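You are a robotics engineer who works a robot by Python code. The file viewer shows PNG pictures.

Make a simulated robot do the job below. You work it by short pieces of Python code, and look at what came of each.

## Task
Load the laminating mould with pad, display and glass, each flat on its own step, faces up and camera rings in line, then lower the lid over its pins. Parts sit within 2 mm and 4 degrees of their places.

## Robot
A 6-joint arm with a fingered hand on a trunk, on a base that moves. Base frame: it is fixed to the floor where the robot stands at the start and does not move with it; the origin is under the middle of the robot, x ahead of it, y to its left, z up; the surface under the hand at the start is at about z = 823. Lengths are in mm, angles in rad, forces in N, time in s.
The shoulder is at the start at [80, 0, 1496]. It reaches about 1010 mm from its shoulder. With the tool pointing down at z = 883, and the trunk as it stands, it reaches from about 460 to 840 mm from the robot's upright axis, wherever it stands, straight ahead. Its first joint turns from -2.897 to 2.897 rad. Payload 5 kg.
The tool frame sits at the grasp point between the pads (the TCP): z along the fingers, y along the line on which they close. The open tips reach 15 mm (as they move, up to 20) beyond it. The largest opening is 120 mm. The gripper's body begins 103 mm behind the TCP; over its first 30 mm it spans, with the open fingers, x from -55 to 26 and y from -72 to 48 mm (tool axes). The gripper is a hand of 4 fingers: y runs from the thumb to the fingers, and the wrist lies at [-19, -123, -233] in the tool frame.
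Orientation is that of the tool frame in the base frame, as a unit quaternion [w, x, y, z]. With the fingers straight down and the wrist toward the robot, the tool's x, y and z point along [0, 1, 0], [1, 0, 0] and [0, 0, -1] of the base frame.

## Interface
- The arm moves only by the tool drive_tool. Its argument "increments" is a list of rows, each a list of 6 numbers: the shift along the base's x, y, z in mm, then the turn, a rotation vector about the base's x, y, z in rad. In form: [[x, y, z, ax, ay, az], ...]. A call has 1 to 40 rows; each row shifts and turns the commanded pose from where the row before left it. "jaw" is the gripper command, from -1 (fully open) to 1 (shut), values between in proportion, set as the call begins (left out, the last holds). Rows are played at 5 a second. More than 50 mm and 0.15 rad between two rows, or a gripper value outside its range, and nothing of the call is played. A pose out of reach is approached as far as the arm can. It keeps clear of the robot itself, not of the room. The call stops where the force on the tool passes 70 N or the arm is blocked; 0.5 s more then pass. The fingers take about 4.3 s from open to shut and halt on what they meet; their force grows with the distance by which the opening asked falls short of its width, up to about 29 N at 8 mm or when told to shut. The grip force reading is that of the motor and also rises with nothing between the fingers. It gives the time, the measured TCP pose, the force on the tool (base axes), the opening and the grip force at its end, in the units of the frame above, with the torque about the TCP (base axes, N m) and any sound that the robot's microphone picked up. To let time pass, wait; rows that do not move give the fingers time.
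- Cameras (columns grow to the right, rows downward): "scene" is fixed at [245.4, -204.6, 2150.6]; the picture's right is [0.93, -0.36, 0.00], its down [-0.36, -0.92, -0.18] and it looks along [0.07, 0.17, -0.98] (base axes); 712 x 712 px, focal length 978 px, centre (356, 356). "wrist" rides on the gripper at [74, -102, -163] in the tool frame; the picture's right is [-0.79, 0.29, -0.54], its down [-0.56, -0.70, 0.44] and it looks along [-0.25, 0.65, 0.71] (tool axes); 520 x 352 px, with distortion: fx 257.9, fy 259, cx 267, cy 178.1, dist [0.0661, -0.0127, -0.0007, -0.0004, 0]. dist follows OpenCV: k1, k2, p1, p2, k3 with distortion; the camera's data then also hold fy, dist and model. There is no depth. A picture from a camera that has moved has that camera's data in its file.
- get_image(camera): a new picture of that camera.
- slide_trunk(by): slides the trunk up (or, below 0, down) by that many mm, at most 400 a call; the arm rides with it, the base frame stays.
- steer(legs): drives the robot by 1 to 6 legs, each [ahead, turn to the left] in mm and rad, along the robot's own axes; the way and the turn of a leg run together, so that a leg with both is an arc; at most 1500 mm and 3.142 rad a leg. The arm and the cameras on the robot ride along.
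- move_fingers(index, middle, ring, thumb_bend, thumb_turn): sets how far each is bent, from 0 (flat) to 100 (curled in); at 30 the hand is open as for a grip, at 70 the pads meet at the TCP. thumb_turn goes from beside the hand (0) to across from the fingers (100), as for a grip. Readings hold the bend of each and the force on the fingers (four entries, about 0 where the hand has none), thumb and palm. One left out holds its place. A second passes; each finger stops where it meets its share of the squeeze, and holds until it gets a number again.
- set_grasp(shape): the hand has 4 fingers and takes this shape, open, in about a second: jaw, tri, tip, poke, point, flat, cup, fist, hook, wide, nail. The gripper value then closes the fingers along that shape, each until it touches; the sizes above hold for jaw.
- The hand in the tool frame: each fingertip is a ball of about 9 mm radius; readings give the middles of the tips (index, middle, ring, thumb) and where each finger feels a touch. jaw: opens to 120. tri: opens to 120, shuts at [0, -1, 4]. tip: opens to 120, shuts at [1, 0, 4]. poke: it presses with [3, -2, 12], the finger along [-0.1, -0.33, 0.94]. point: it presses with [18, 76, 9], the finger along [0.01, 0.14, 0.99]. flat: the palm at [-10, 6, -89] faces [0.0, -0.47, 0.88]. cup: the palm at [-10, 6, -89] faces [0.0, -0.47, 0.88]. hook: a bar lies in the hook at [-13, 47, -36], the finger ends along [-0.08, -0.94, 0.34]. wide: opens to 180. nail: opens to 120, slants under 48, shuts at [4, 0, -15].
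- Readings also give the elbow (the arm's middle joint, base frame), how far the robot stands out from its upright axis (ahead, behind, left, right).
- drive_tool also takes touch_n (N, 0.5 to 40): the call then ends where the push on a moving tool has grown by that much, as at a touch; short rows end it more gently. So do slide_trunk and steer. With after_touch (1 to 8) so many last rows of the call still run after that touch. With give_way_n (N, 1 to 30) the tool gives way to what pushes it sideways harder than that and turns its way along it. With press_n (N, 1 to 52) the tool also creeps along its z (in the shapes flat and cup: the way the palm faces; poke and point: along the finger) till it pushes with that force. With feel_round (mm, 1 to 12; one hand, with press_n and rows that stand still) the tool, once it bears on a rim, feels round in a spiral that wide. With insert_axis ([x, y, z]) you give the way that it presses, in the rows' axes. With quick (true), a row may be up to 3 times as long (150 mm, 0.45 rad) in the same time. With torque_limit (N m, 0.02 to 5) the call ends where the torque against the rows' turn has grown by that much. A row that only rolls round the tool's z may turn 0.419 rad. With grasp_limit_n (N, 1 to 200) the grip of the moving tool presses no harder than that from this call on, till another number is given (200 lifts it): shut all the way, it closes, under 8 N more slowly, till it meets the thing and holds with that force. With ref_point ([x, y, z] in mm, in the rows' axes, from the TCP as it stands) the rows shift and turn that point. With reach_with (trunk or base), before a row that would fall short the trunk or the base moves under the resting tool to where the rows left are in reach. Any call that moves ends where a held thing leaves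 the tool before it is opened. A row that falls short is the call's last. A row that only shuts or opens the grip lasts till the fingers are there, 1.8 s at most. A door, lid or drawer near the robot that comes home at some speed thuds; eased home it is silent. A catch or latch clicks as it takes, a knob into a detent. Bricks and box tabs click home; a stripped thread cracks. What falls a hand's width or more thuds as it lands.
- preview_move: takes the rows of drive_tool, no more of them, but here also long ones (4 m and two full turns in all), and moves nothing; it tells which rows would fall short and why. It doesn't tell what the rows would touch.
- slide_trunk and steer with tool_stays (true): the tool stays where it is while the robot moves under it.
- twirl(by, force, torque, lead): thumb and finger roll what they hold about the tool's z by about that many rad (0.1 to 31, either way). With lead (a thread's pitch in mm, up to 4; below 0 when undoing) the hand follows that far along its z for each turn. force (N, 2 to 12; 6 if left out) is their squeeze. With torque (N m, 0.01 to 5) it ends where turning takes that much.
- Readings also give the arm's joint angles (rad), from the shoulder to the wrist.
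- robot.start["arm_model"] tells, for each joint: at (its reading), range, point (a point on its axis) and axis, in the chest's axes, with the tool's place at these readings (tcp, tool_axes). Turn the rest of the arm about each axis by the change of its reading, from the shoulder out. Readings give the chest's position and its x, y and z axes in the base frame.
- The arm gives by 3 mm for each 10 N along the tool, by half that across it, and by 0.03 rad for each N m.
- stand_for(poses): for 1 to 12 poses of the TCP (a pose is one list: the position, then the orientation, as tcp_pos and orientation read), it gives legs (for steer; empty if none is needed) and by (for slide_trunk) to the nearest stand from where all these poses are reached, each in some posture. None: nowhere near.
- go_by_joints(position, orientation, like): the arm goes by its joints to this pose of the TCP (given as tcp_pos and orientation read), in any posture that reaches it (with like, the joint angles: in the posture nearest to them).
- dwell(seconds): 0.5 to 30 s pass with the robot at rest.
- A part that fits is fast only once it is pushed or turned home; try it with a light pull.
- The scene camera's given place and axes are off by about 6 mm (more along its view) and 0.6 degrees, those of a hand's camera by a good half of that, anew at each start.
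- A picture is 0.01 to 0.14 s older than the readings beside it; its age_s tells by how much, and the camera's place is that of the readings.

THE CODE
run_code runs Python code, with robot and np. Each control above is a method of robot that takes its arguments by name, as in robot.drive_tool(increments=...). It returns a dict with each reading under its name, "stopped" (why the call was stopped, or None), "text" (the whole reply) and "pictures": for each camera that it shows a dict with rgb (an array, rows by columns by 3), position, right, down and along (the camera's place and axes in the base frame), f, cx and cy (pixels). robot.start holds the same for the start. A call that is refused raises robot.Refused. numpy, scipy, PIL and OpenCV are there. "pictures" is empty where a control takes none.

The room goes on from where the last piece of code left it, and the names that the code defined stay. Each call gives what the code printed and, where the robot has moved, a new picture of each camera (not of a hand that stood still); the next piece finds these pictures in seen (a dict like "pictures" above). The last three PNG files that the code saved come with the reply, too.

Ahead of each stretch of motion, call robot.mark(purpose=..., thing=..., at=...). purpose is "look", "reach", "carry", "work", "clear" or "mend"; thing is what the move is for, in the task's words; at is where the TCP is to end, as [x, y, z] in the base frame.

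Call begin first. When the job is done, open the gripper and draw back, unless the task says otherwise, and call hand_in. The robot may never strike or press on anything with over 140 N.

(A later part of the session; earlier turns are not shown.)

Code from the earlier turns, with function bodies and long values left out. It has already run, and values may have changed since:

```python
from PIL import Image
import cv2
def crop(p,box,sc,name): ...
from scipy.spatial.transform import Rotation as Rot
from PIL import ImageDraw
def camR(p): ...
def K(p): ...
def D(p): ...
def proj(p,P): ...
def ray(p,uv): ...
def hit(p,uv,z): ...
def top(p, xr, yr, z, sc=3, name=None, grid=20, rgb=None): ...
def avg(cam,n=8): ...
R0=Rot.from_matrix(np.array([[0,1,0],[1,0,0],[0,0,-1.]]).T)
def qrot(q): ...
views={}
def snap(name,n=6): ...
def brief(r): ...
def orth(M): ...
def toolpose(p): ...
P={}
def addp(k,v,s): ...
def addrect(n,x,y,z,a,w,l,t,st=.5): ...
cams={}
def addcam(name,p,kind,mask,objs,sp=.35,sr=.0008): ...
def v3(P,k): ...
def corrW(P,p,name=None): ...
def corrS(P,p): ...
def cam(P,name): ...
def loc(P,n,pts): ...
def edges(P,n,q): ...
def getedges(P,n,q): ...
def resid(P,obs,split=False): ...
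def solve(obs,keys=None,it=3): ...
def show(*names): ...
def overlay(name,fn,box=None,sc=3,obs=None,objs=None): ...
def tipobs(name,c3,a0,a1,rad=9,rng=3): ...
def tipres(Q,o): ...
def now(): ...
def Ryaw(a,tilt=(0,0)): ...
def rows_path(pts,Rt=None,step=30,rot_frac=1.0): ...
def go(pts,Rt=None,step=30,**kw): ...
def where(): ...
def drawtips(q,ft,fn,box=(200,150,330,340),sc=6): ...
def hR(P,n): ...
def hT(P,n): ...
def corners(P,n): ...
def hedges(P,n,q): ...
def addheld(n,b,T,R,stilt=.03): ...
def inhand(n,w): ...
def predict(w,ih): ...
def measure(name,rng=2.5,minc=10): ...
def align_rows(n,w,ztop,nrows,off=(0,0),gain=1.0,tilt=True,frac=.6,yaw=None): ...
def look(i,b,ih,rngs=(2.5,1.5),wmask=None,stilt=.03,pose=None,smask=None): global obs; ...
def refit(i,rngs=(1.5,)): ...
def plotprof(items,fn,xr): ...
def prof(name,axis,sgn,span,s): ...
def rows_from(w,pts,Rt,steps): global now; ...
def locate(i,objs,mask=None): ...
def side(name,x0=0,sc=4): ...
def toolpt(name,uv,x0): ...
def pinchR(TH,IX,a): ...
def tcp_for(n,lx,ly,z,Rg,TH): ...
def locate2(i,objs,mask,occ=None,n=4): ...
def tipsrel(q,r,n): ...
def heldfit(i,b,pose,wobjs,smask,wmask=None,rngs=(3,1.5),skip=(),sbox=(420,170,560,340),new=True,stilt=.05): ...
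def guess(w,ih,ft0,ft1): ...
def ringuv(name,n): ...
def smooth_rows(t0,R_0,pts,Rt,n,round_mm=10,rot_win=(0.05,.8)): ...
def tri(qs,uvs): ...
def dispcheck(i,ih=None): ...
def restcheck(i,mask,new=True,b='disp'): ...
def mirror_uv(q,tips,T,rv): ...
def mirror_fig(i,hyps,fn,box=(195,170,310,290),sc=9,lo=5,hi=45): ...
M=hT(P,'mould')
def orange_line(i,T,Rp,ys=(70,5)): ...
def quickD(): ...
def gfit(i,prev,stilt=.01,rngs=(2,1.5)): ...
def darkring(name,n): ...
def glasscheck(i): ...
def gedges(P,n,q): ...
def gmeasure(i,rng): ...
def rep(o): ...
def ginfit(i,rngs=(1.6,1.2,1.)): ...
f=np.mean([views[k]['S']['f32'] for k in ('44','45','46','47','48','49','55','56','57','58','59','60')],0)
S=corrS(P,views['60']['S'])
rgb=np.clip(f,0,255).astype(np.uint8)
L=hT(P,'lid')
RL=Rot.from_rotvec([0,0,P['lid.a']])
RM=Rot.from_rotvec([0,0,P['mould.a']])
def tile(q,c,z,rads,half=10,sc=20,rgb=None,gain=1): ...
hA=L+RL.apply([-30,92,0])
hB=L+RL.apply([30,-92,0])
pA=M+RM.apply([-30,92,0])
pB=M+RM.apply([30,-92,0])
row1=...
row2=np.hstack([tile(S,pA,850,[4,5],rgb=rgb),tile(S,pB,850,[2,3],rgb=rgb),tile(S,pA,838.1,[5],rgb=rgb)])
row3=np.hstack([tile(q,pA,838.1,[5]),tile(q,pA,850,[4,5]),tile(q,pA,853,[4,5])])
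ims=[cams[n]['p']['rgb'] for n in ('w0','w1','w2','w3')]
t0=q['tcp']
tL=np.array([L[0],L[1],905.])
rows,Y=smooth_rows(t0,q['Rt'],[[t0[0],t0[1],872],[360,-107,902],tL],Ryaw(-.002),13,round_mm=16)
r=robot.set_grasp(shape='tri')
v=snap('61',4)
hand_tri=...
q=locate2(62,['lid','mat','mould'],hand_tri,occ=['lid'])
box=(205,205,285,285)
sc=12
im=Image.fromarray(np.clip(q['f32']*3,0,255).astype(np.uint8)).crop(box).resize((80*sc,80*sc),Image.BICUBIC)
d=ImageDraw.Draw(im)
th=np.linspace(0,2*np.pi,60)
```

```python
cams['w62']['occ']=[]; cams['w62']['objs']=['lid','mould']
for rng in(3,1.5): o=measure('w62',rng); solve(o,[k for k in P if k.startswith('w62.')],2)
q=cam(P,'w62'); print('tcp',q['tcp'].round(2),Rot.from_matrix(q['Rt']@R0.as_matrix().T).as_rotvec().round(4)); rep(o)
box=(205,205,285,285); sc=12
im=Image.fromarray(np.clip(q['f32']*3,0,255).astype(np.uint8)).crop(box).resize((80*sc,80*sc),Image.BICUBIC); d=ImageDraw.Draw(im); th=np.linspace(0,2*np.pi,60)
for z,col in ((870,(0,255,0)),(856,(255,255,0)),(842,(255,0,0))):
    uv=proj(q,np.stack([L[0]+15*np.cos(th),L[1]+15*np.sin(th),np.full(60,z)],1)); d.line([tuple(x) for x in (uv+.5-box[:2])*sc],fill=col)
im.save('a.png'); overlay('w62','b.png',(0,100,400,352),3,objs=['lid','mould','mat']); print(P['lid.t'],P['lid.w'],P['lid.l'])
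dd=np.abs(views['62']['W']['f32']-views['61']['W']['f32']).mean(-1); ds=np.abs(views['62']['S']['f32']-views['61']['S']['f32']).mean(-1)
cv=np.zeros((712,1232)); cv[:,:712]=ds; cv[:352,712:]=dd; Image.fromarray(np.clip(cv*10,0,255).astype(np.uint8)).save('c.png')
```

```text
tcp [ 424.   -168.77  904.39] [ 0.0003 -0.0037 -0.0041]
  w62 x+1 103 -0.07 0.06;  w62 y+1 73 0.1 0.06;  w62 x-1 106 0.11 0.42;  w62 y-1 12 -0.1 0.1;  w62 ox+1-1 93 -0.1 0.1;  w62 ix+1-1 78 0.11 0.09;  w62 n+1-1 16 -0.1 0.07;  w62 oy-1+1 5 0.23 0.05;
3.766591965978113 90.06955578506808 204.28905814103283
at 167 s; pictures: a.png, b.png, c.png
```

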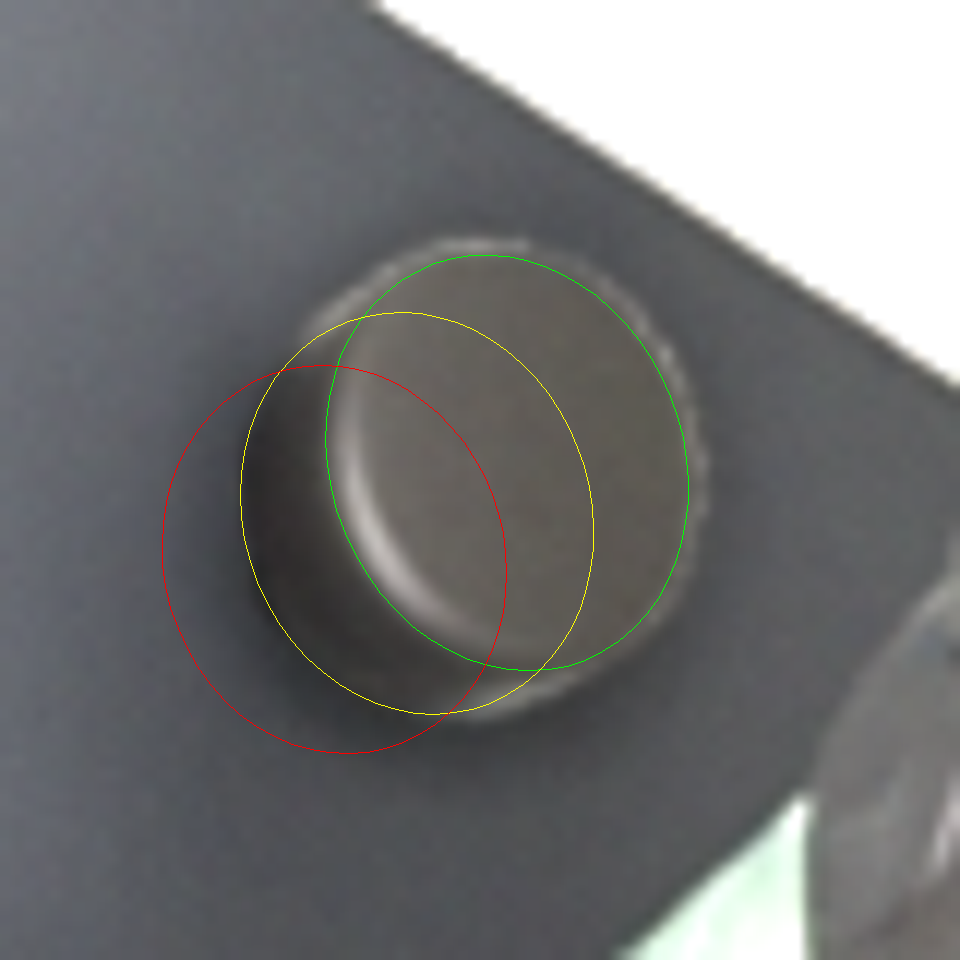

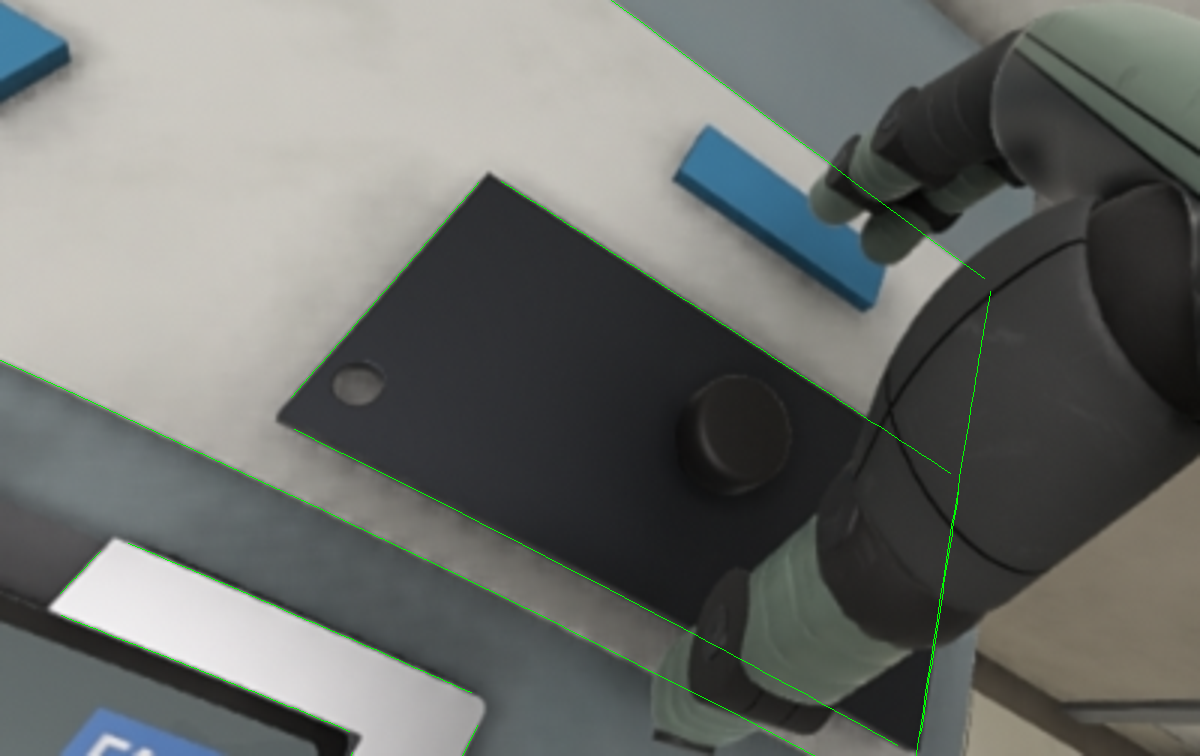

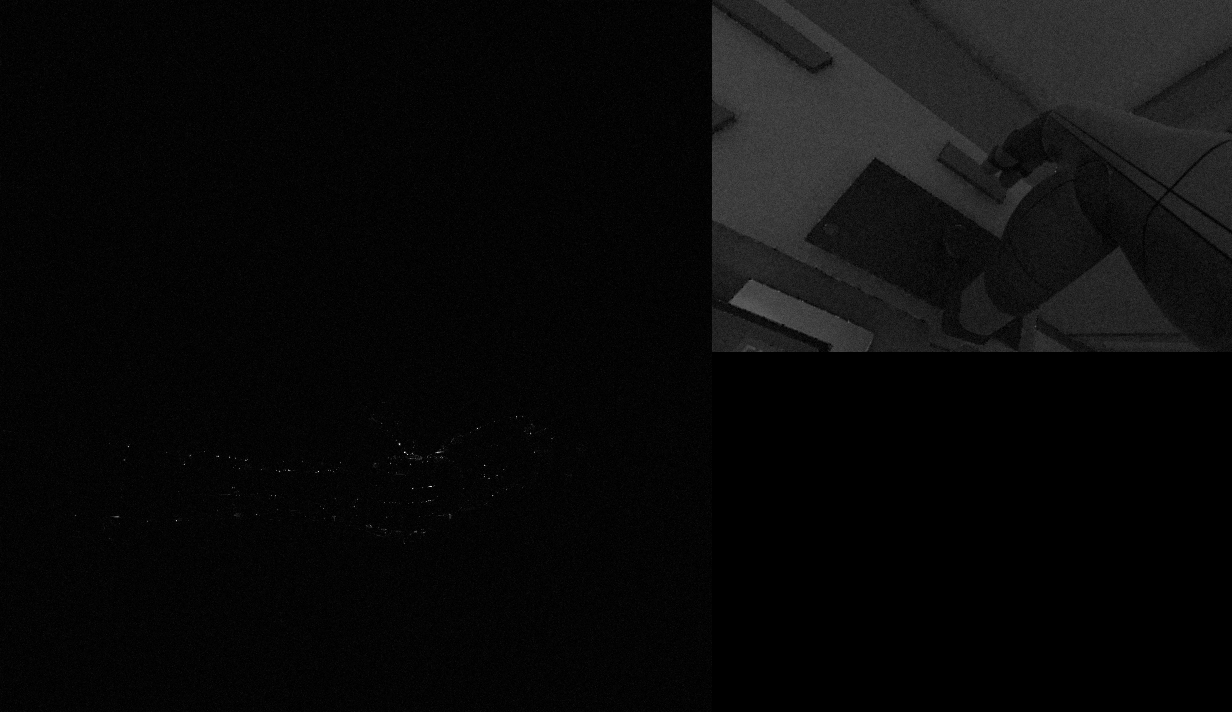

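```python
rows,Y=smooth_rows(q['tcp'],q['Rt'],[[L[0]-.6,L[1],866.3]],Ryaw(-.002),9,round_mm=1)
r=robot.drive_tool(increments=rows,jaw=0.25,grasp_limit_n=10); brief(r)
hand_tri2=[[(520,125),(345,95),(300,130),(255,185),(235,215),(235,262),(250,290),(300,300),(335,305),(405,260),(470,352),(520,352)]]
q=locate2(63,['lid','mould'],hand_tri2,n=1)
print([(q['tcp']+q['Rt']@t-L).round(1) for t in r['fingertips']])
overlay('w63','a.png',(0,100,400,352),3,objs=['lid','mould','mat'])
```

```text
{'stopped': None, 'time': 171.3, 'tcp_pos': [424.5, -168.7, 866.9], 'orientation': [0.002, 0.705, 0.709, -0.001], 'wrist_force': [0.2, 0.7, -0.1], 'ft_torque': [-0.02, 0.03, 0.01], 'width': 45.2, 'gripper_force': 0.1, 'finger forces': [0.0, 0.0, 0.0, 0.0, 0.1, 0.0], 'fingertips': [[11.0, 31.7, 4.9], [-11.4, 32.3, 5.3], [-32.8, -7.6, -65.9], [0.1, -33.5, 3.1]]}
  > joints allow a turn about the tool's z of: [2.443, -1.571]
tcp [ 423.62 -169.16  865.79] [-0.0034  0.0021  0.0033]
[array([31.4, 10.4, 18.9]), array([ 32.1, -12. ,  18.6]), array([ -7.6, -33.3,  90. ]), array([-33.7,  -0.7,  20.9])]
at 171 s; pictures: scene, wrist, a.png
```

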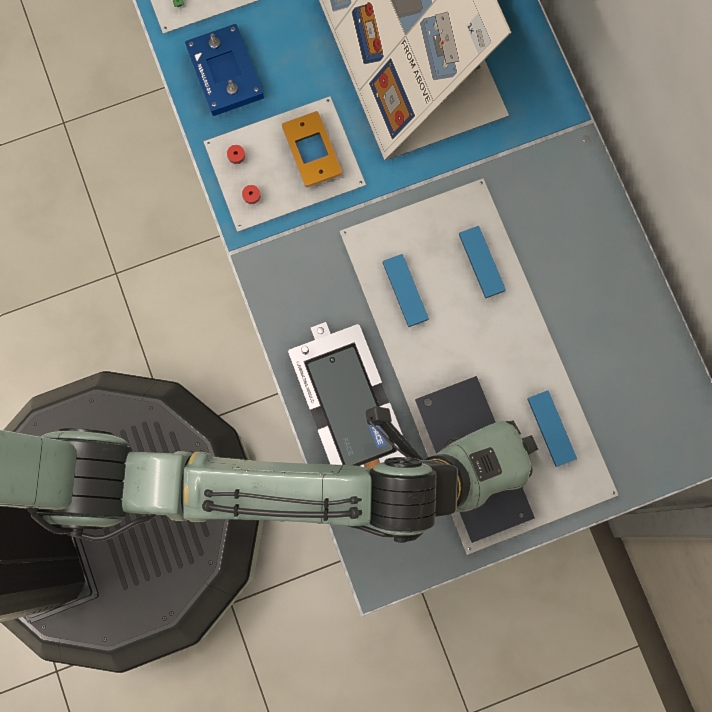

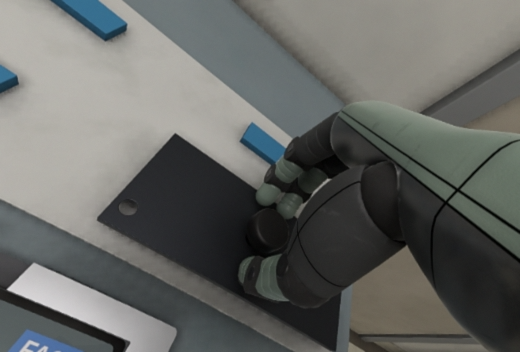

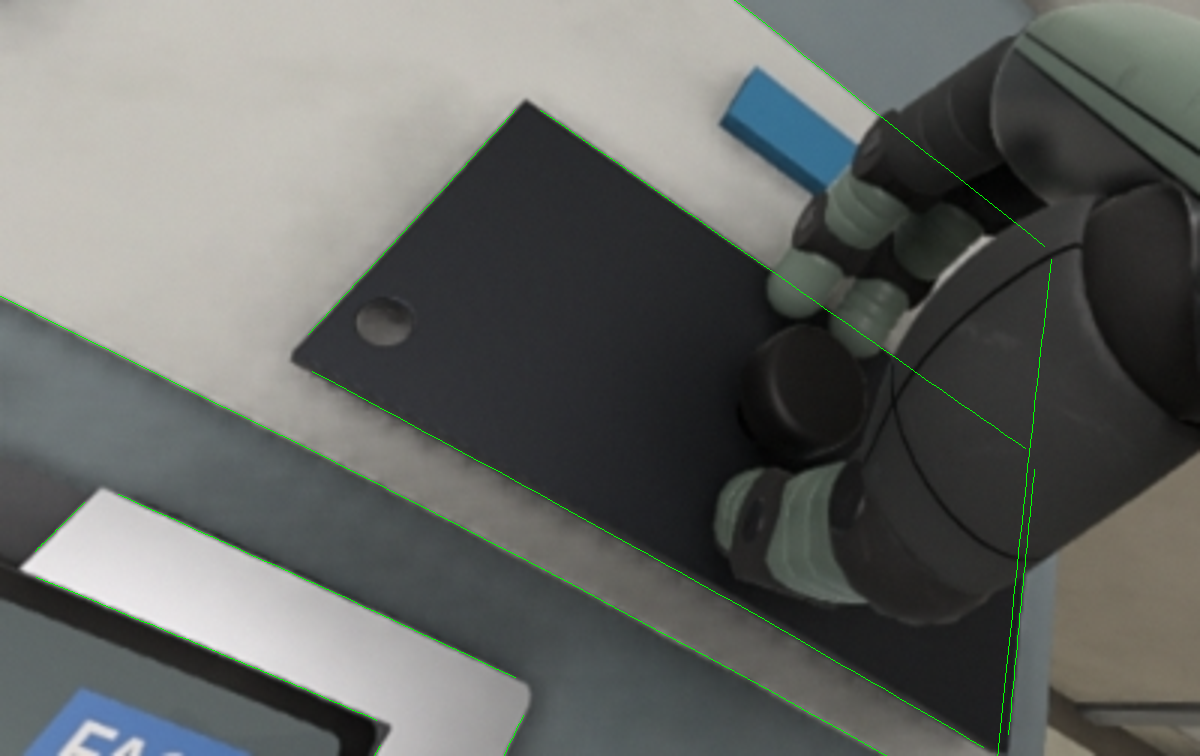

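```python
r=robot.drive_tool(increments=[[-.4,.3,.6,.001,0,-.001]]*2+[[0,0,0,0,0,0]]*4,jaw=0.75,grasp_limit_n=10); brief(r)
smL=[[(150,455),(360,455),(360,400),(395,400),(425,445),(460,435),(500,415),(522,418),(542,435),(540,470),(520,492),(480,512),(445,520),(438,545),(150,545)]]
def lfit(i,pose,wobjs,smask,sbox,stilt=.02,rngs=(3,1.5),n=2):
    snap(str(i),n)
    o=heldfit(i,'lid',pose,wobjs,smask,wmask=hand_tri2,rngs=rngs,sbox=sbox,stilt=stilt,new=False)
    overlay('w%s'%i,'a.png',(40,90,380,352),4,o,objs=wobjs+['h%s'%i]); return o
o=lfit(64,(L,RL.as_matrix()),['mould','mat'],smL,(400,365,550,550))
```

```text
{'stopped': None, 'time': 173.0, 'tcp_pos': [423.2, -169.3, 867.9], 'orientation': [0.002, 0.706, 0.708, -0.001], 'wrist_force': [0.8, 0.1, 0.1], 'ft_torque': [-0.01, -0.01, -0.01], 'width': 23.6, 'gripper_force': 9.8, 'finger forces': [5.1, 4.1, 0.0, 0.0, 8.4, 0.0], 'fingertips': [[12.3, 18.7, 4.5], [-11.4, 19.9, 5.6], [-33.2, -6.2, -73.4], [0.1, -22.7, 2.9]]}
  > mean force: [0.88, 0.07, -0.02]
  > touch: [[8.5, 13.6, 5.2], [-8.5, 12.7, 5.5], -, [-0.3, -14.8, 4.0]]
  > joints allow a turn about the tool's z of: [2.443, -1.571]
  w64 h64 x+1 59 -0.0 0.07;  w64 h64 y+1 80 0.09 0.07;  w64 h64 x-1 165 0.02 0.12;  w64 h64 y-1 33 -0.02 0.17;  s64 h64 x+1 49 -0.06 0.13;  s64 h64 y+1 50 -0.13 0.09;  s64 h64 x-1 48 -0.11 0.09;  s64 h64 y-1 50 -0.07 0.1;
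h64 x=423.54±0.06 y=-168.32±0.06 z=842.66±0.16 rx=-0.0036±0.0024 ry=-0.0092±0.0031 a=-0.0006±0.0009
tcp [ 423.13 -168.84  867.83] [-0.0056  0.      0.0032]
inhand [ 0.66  0.42 25.17] [ 0.002  -0.0092 -0.0038]
tip in part 0 [18.42 11.75 20.48]
tip in part 3 [-22.91  -0.61  22.48]
at 173 s; pictures: scene, wrist, b.png, a.png
```

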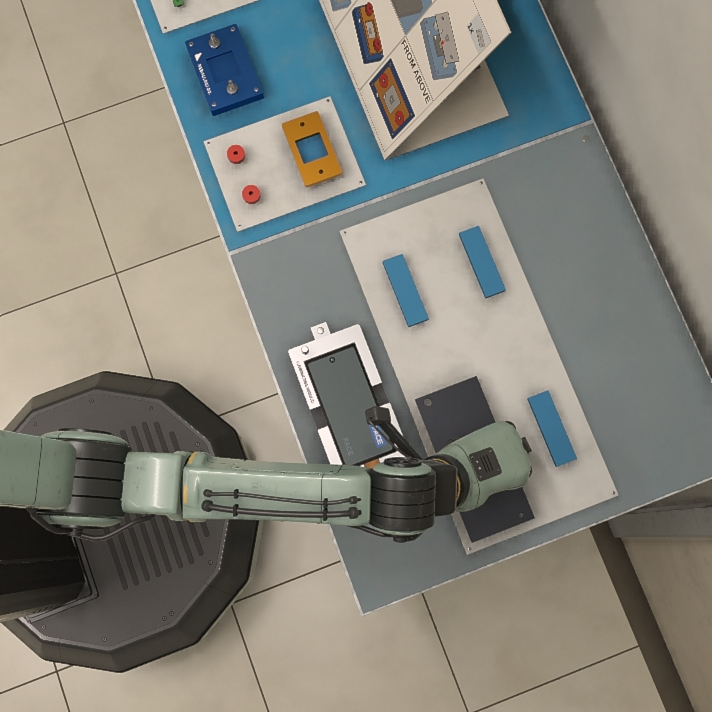

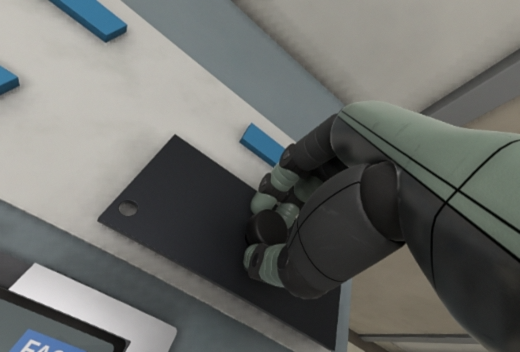

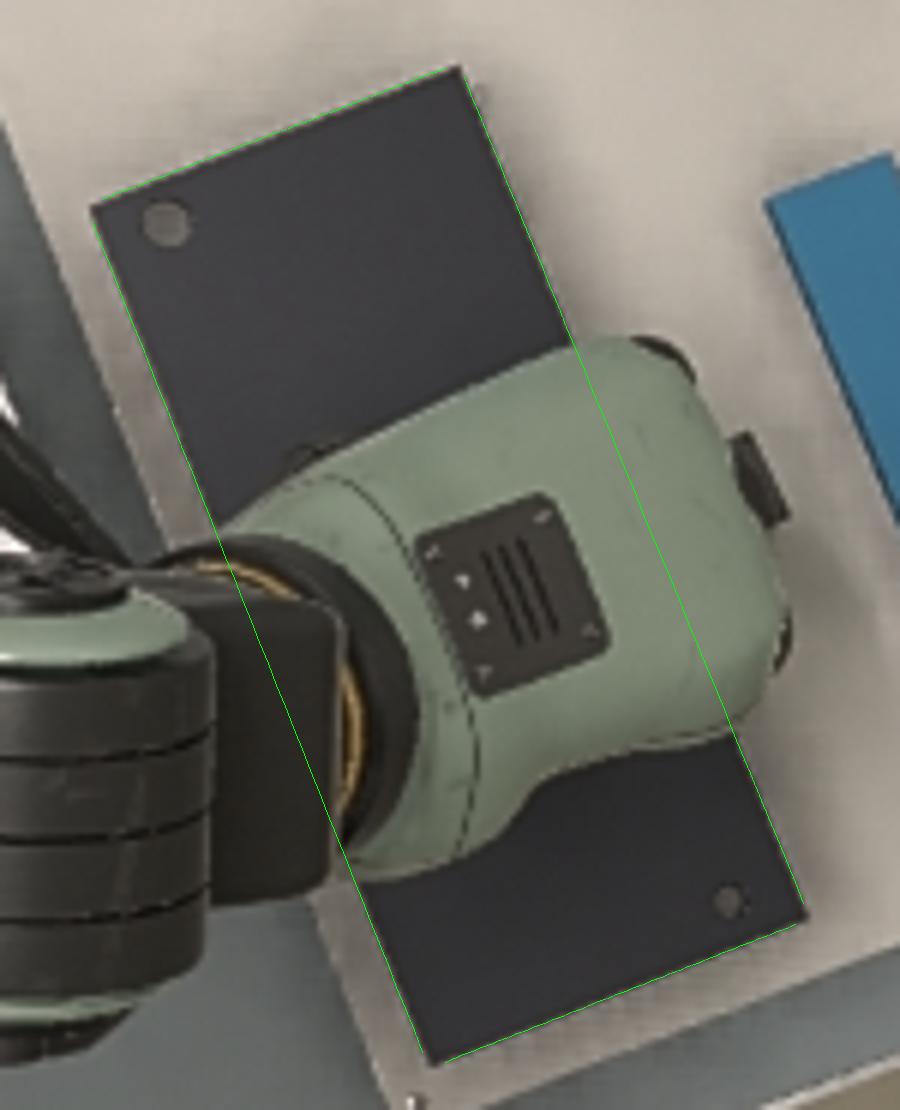

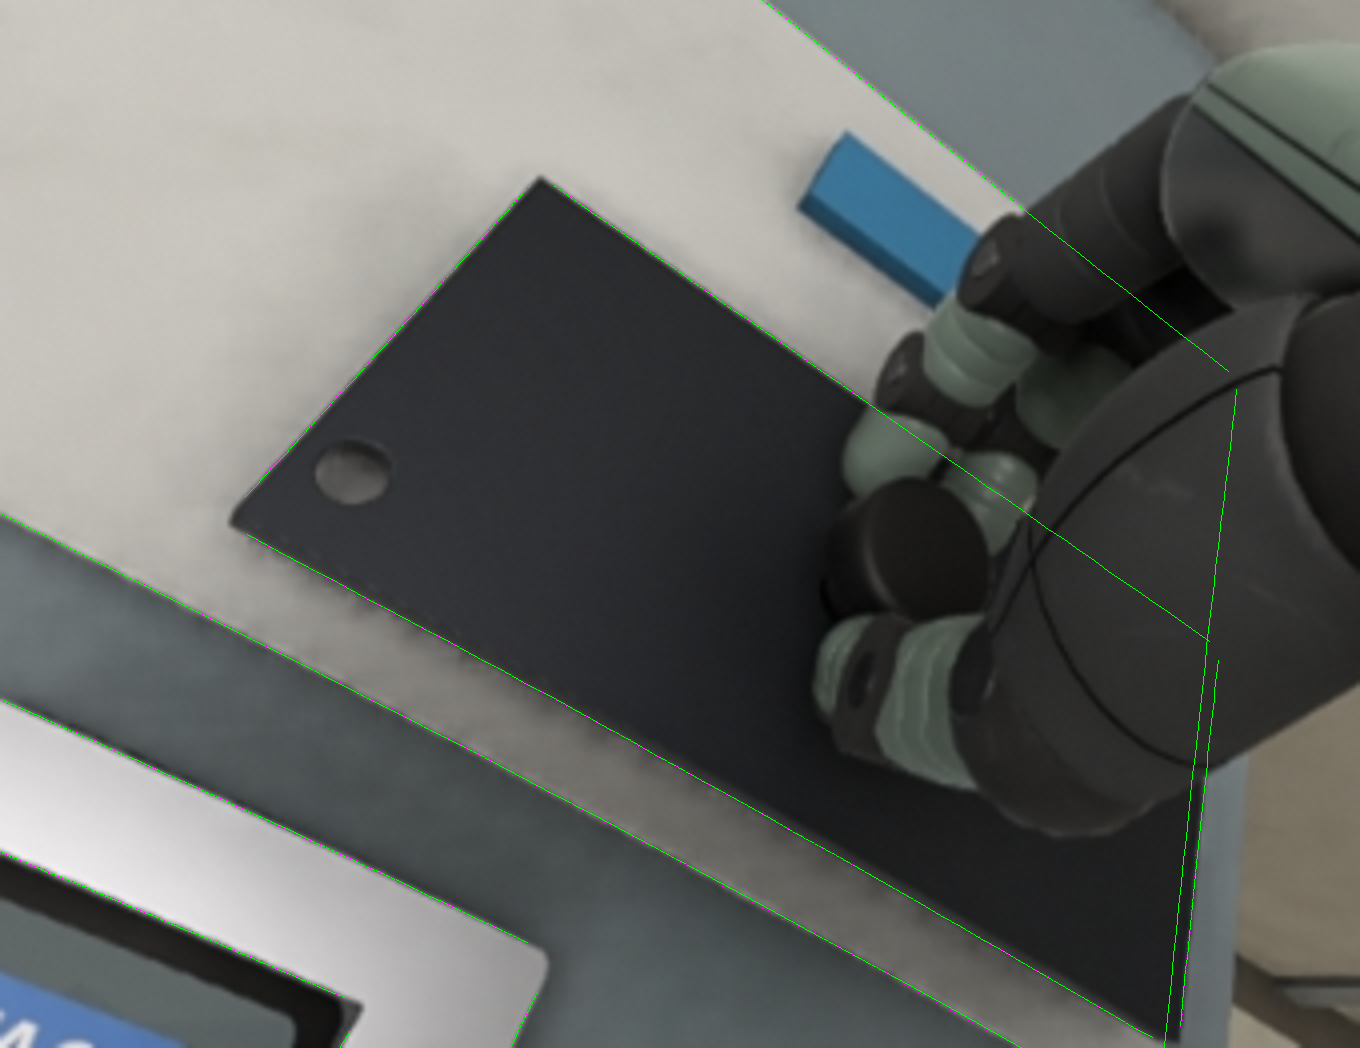

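```python
ihL=inhand('h64','w64')
robot.mark(purpose='carry',thing='lid',at=[293.5,-43.6,868.0])
r=robot.drive_tool(increments=[[0,0,z,0,0,0] for z in (1,2,3.5,5.5,7,7,5,2)]); brief(r)
o=lfit(65,lambda w:predict(w,ihL),['mould','mat'],smL,(400,355,550,550),stilt=.05,rngs=(5,3,1.5))
```

```text
{'stopped': None, 'time': 174.9, 'tcp_pos': [423.1, -169.2, 901.0], 'orientation': [0.002, 0.706, 0.708, -0.001], 'wrist_force': [-0.3, 0.1, -3.4], 'ft_torque': [0.03, 0.03, -0.04], 'width': 23.2, 'gripper_force': 9.9, 'finger forces': [4.7, 3.8, 0.0, 0.0, 8.6, 0.0], 'fingertips': [[12.3, 18.7, 4.5], [-11.4, 19.9, 5.6], [-32.9, -5.1, -77.0], [0.1, -22.7, 2.9]]}
  > touch: [[8.4, 12.7, 5.9], [-8.2, 12.9, 4.8], -, [-0.4, -15.8, 3.4]]
  > joints allow a turn about the tool's z of: [2.618, -1.745]
  w65 mat y-1 3 0.2 0.05;  w65 h65 x+1 60 0.0 0.07;  w65 h65 y+1 81 -0.0 0.07;  w65 h65 x-1 171 0.0 0.1;  w65 h65 y-1 32 0.0 0.13;  s65 h65 x+1 52 0.03 0.11;  s65 h65 y+1 50 -0.13 0.09;  s65 h65 x-1 48 0.07 0.08;  s65 h65 y-1 50 0.13 0.1;
h65 x=422.91±0.06 y=-168.07±0.06 z=876.05±0.16 rx=0.0057±0.0023 ry=0.0007±0.0031 a=0.0086±0.0008
tcp [ 422.89 -168.65  901.29] [-0.0064 -0.0007  0.003 ]
inhand [ 0.75  0.   25.24] [0.0121 0.0013 0.0056]
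tip in part 0 [18.73 11.7  20.63]
tip in part 3 [-22.74  -0.25  22.32]
at 175 s; pictures: scene, wrist, b.png, a.png
```

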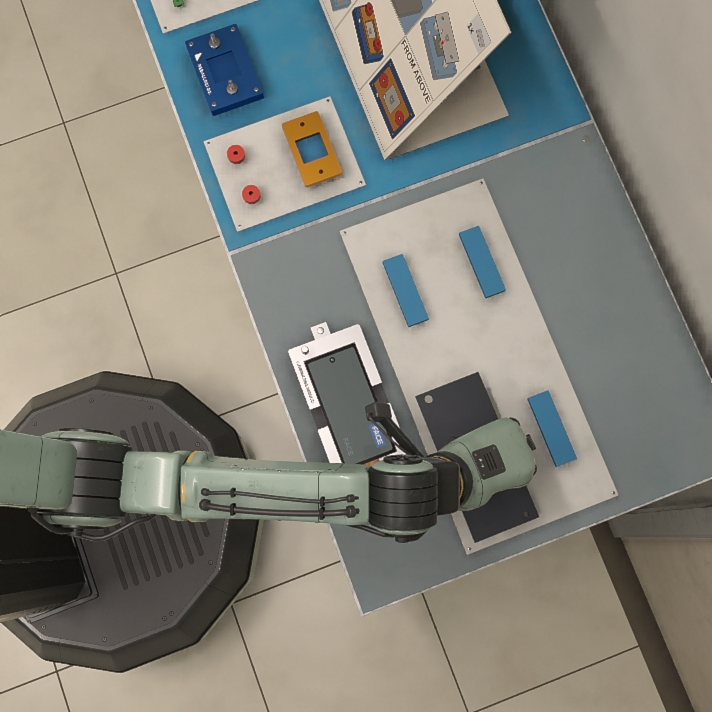

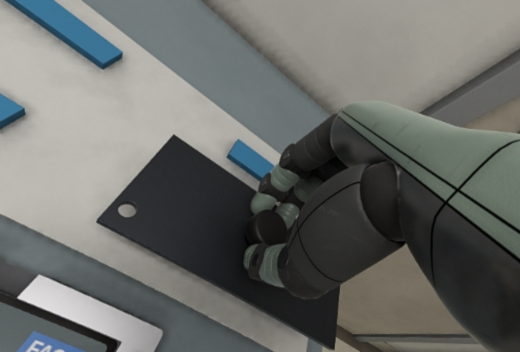

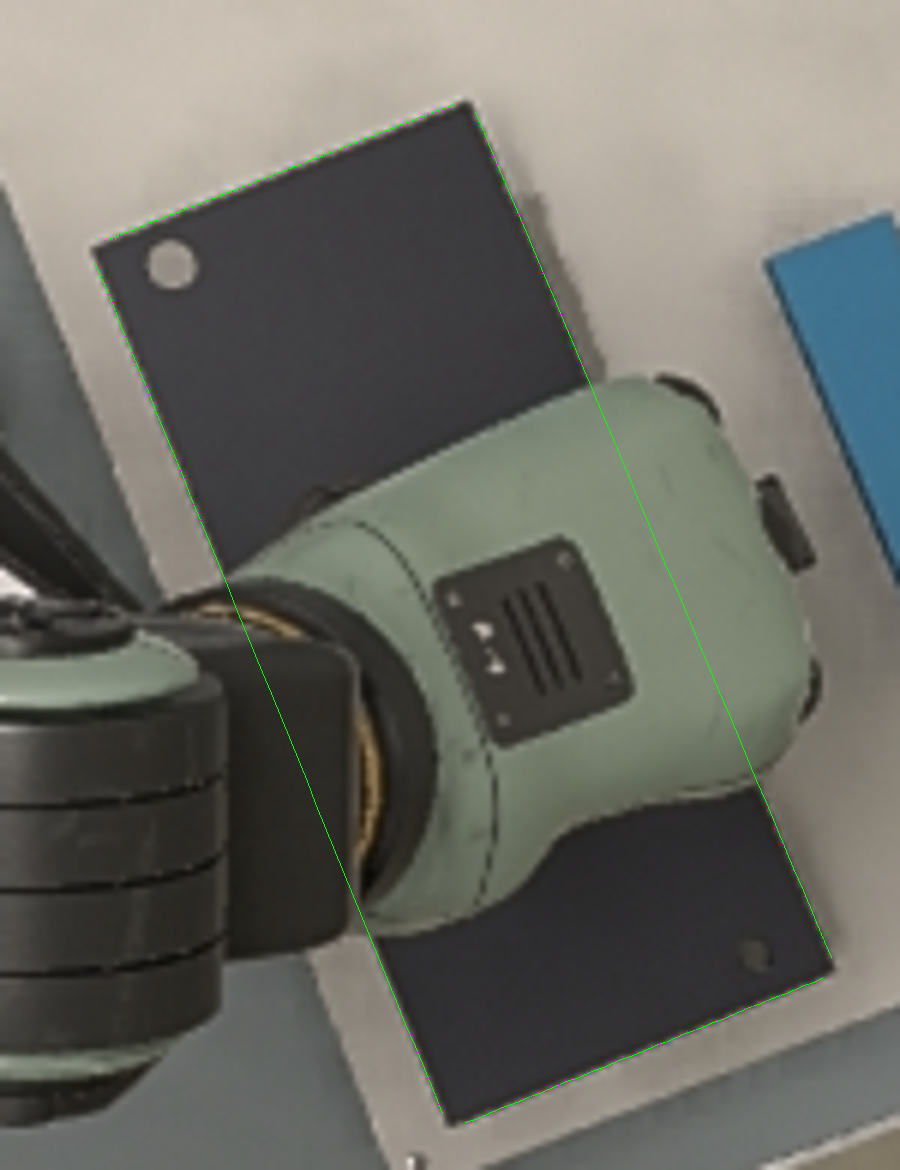

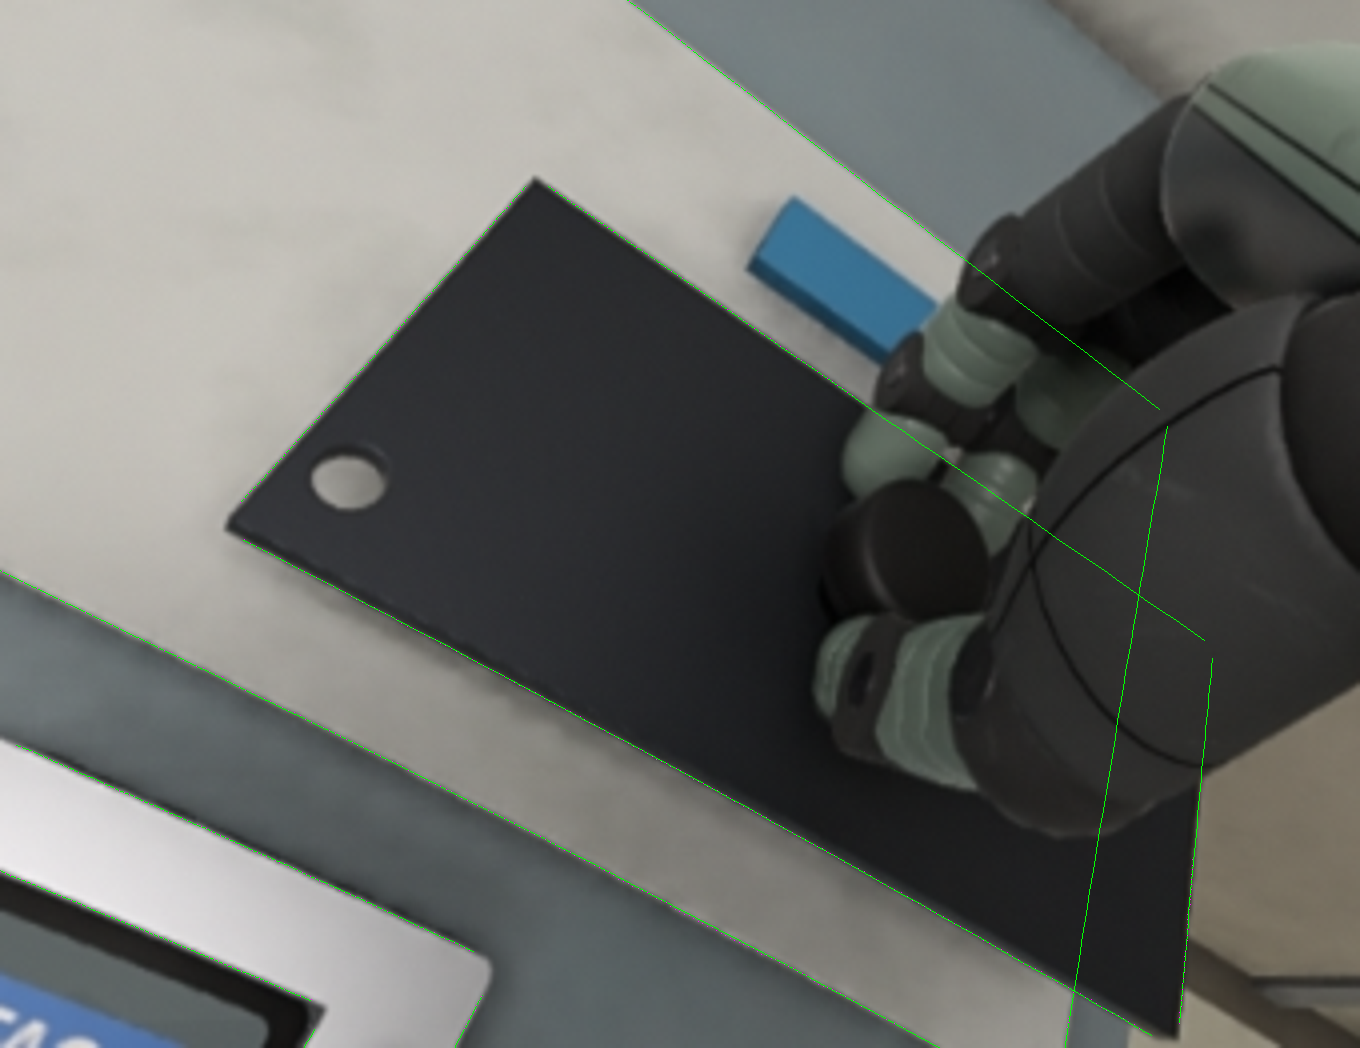

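```python
ihL=inhand('h65','w65'); q=cam(P,'w65')
RtD=RM.as_matrix()@ihL[1].T; tD=np.array([M[0]+.3,M[1],862.5])-RtD@ihL[0]
rows,Y=smooth_rows(q['tcp'],q['Rt'],[[tD[0],tD[1],900],tD],RtD,15,round_mm=9)
print(tD); r=robot.drive_tool(increments=rows); brief(r)
smLM=[[(150,400),(215,345),(250,345),(275,390),(300,380),(312,370),(368,350),(400,358),(404,412),(390,430),(350,438),(335,450),(300,455),(150,490)]]
o=lfit(66,lambda w:predict(w,ihL),['mould','mat'],smLM,(280,310,425,500),stilt=.02,rngs=(2.5,1.5))
print('REL',(hT(P,'h66')-M).round(2))
```

```text
[294.07065094 -43.43348489 887.75168367]
{'stopped': None, 'time': 178.3, 'tcp_pos': [295.0, -42.3, 888.0], 'orientation': [0.001, 0.709, 0.705, -0.002], 'wrist_force': [0.5, -0.3, -2.9], 'ft_torque': [-0.03, 0.0, 0.03], 'width': 23.0, 'gripper_force': 10.1, 'finger forces': [5.6, 4.1, 0.1, 0.0, 8.7, 0.1], 'fingertips': [[11.7, 19.6, 4.8], [-11.1, 19.0, 5.1], [-32.9, -5.1, -77.0], [0.5, -22.8, 3.1]]}
  > touch: [[8.4, 14.6, 6.5], [-8.2, 12.7, 4.6], -, [0.7, -15.0, 4.1]]
  > joints allow a turn about the tool's z of: [1.745, -1.745]
  w66 h66 x+1 61 -0.03 0.14;  w66 h66 y+1 63 -0.05 0.47;  w66 h66 x-1 110 -0.07 0.73;  w66 h66 y-1 32 -0.03 0.1;  s66 h66 x+1 24 0.02 0.14;  s66 h66 y+1 50 -0.08 0.31;  s66 h66 x-1 36 0.0 1.04;  s66 h66 y-1 40 0.31 0.19;
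h66 x=293.21±0.12 y=-41.60±0.09 z=863.23±0.20 rx=0.0131±0.0038 ry=-0.0080±0.0045 a=-0.0182±0.0017
tcp [293.78 -42.25 887.93] [-0.0051  0.004  -0.0061]
inhand [ 0.77 -0.47 24.7 ] [ 0.0183 -0.0118 -0.0121]
tip in part 0 [20.17 11.54 19.45]
tip in part 3 [-22.07  -0.14  21.86]
REL [-0.6   1.39 25.13]
at 178 s; pictures: scene, wrist, b.png, a.png
```

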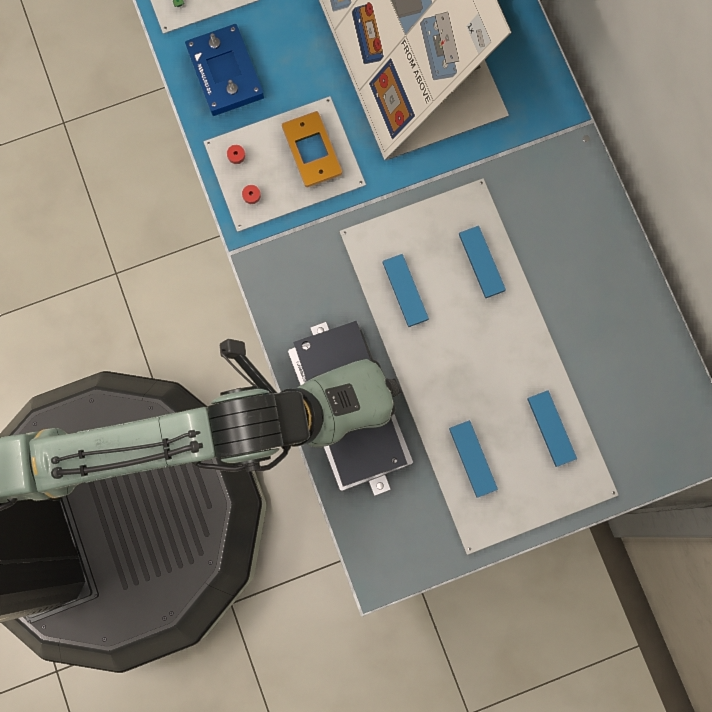

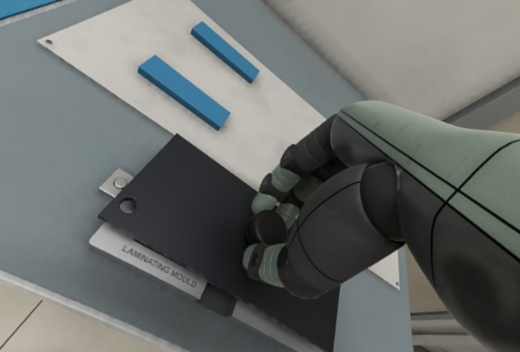

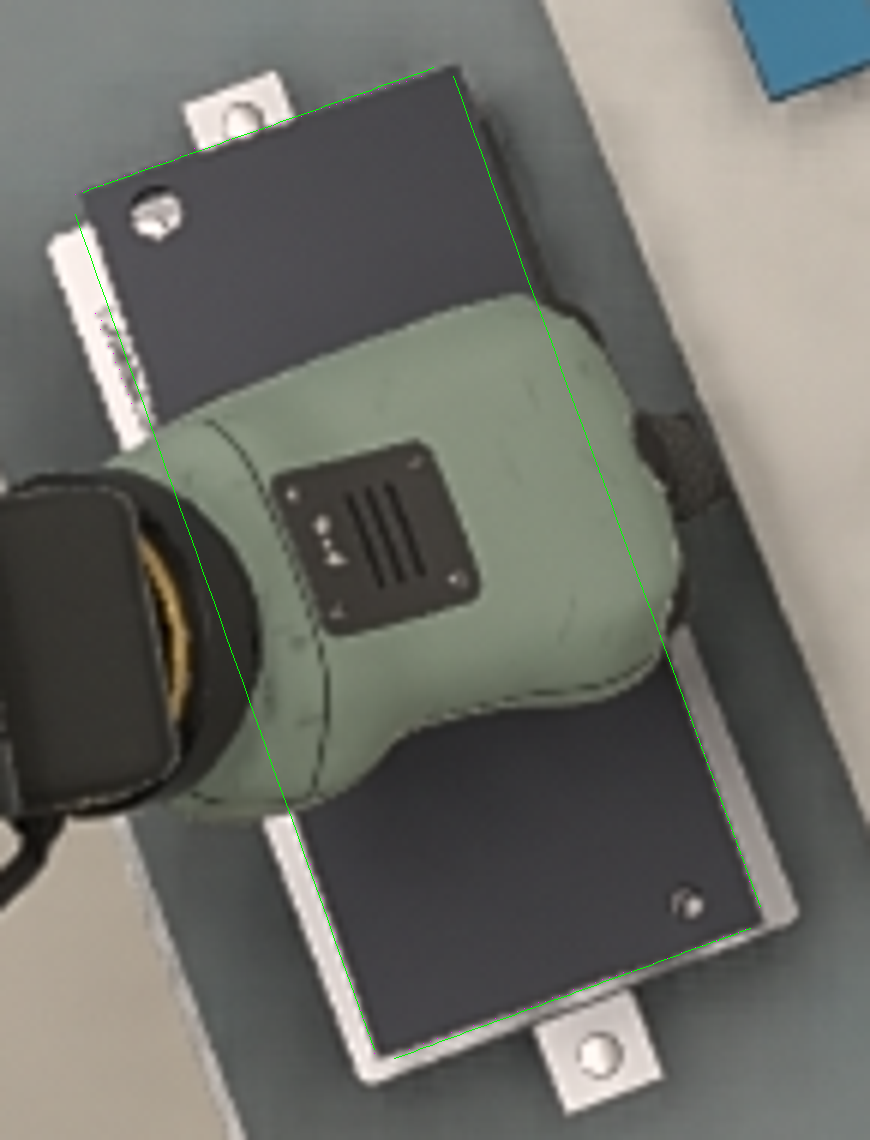

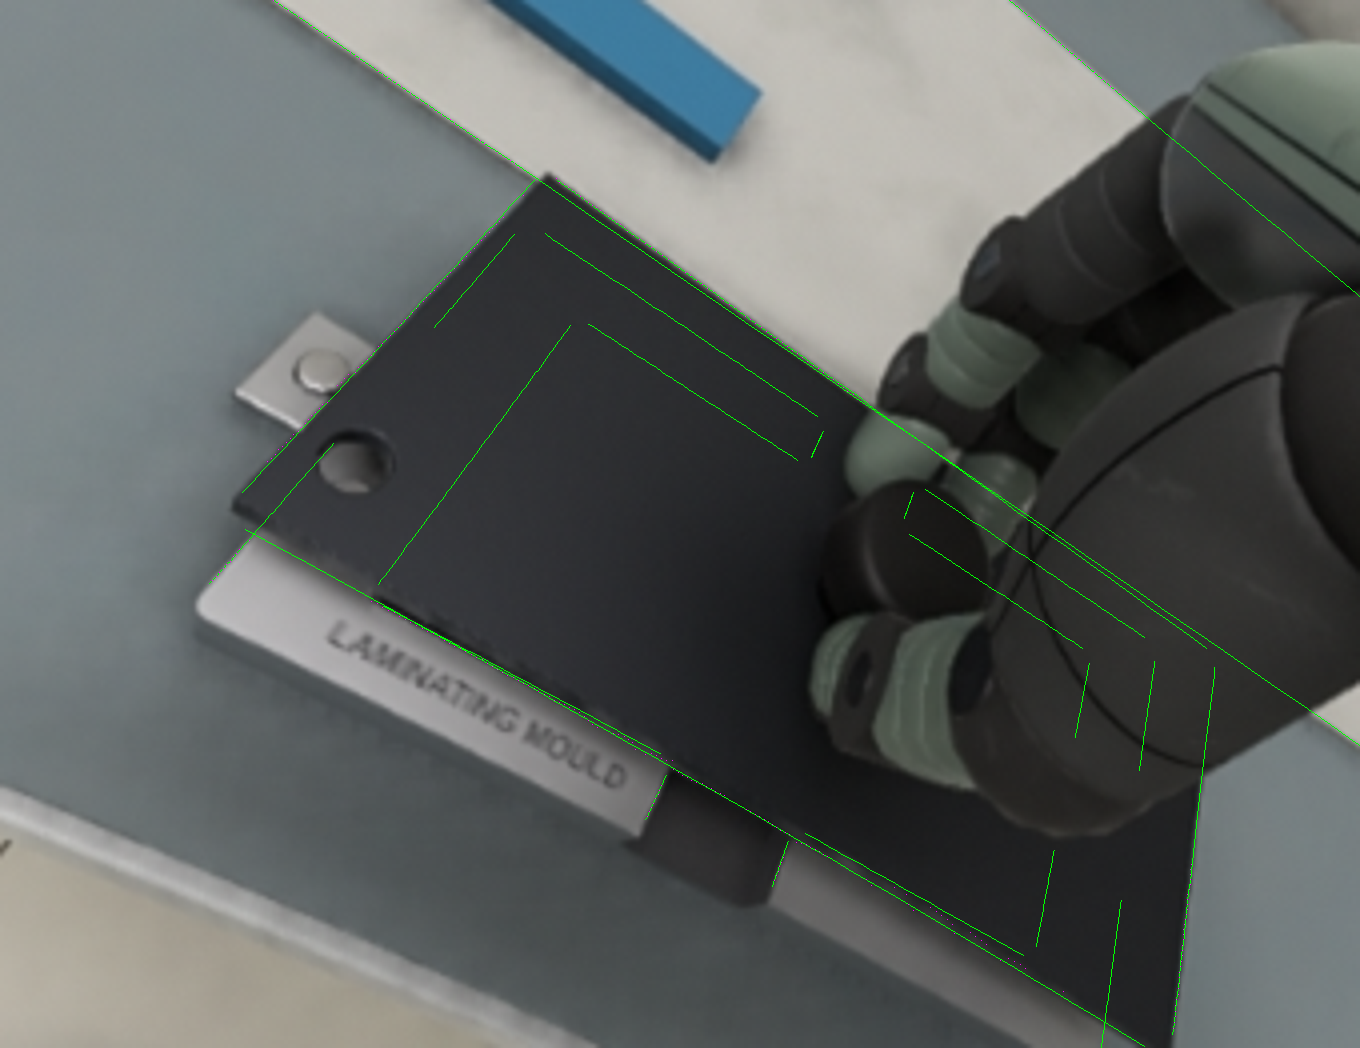

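```python
def lrefit(i,pose=None,rngs=(2.5,1.5,1.),skipx=True):
    i=str(i); h='h'+i
    if pose: addheld(h,'lid',*pose,stilt=.02)
    cams['w'+i]['skip']={(h,'x-1')} if skipx else set()
    cv2.fillPoly(cams['s'+i]['mask'],[np.array([(290,357),(304,353),(315,385),(298,390)],np.int32)],1)
    for rng in rngs:
        o=measure('w'+i,rng,6)+measure('s'+i,min(1.5,rng),6); solve(o,[k for k in P if k.split('.')[0] in(h,'w'+i)],2)
    rep([x for x in o if x['obj']==h]); show(h); T,Rp=hT(P,h),hR(P,h); print('tcp',cam(P,'w'+i)['tcp'].round(2),'REL',(T-M).round(2))
    print('holeA-pinA',(T+Rp@[-30,92,0]-pA).round(2),'holeB-pinB',(T+Rp@[30,-92,0]-pB).round(2))
    overlay('w'+i,'a.png',(40,90,380,352),4,o,objs=[h]); overlay('s'+i,'b.png',(280,310,425,500),6,o)
lrefit(66,(hT(P,'h66')+[.8,0,0],Rot.from_rotvec([.008,0,-.026]).as_matrix()))
```

```text
w66 x+1 58 0.0 0.09;  w66 y+1 77 -0.01 0.15;  w66 y-1 32 0.0 0.1;  s66 x+1 45 0.13 0.18;  s66 y+1 50 -0.03 0.13;  s66 x-1 31 -0.13 0.14;  s66 y-1 50 0.03 0.12;
h66 x=294.25±0.08 y=-41.33±0.06 z=862.37±0.14 rx=0.0022±0.0026 ry=0.0051±0.0048 a=-0.0300±0.0008
tcp [293.86 -42.21 887.93] REL [ 0.43  1.66 24.27]
holeA-pinA [ 3.07  2.47 24.62] holeB-pinB [-2.2   0.85 23.93]
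at 178 s; pictures: a.png, b.png
```

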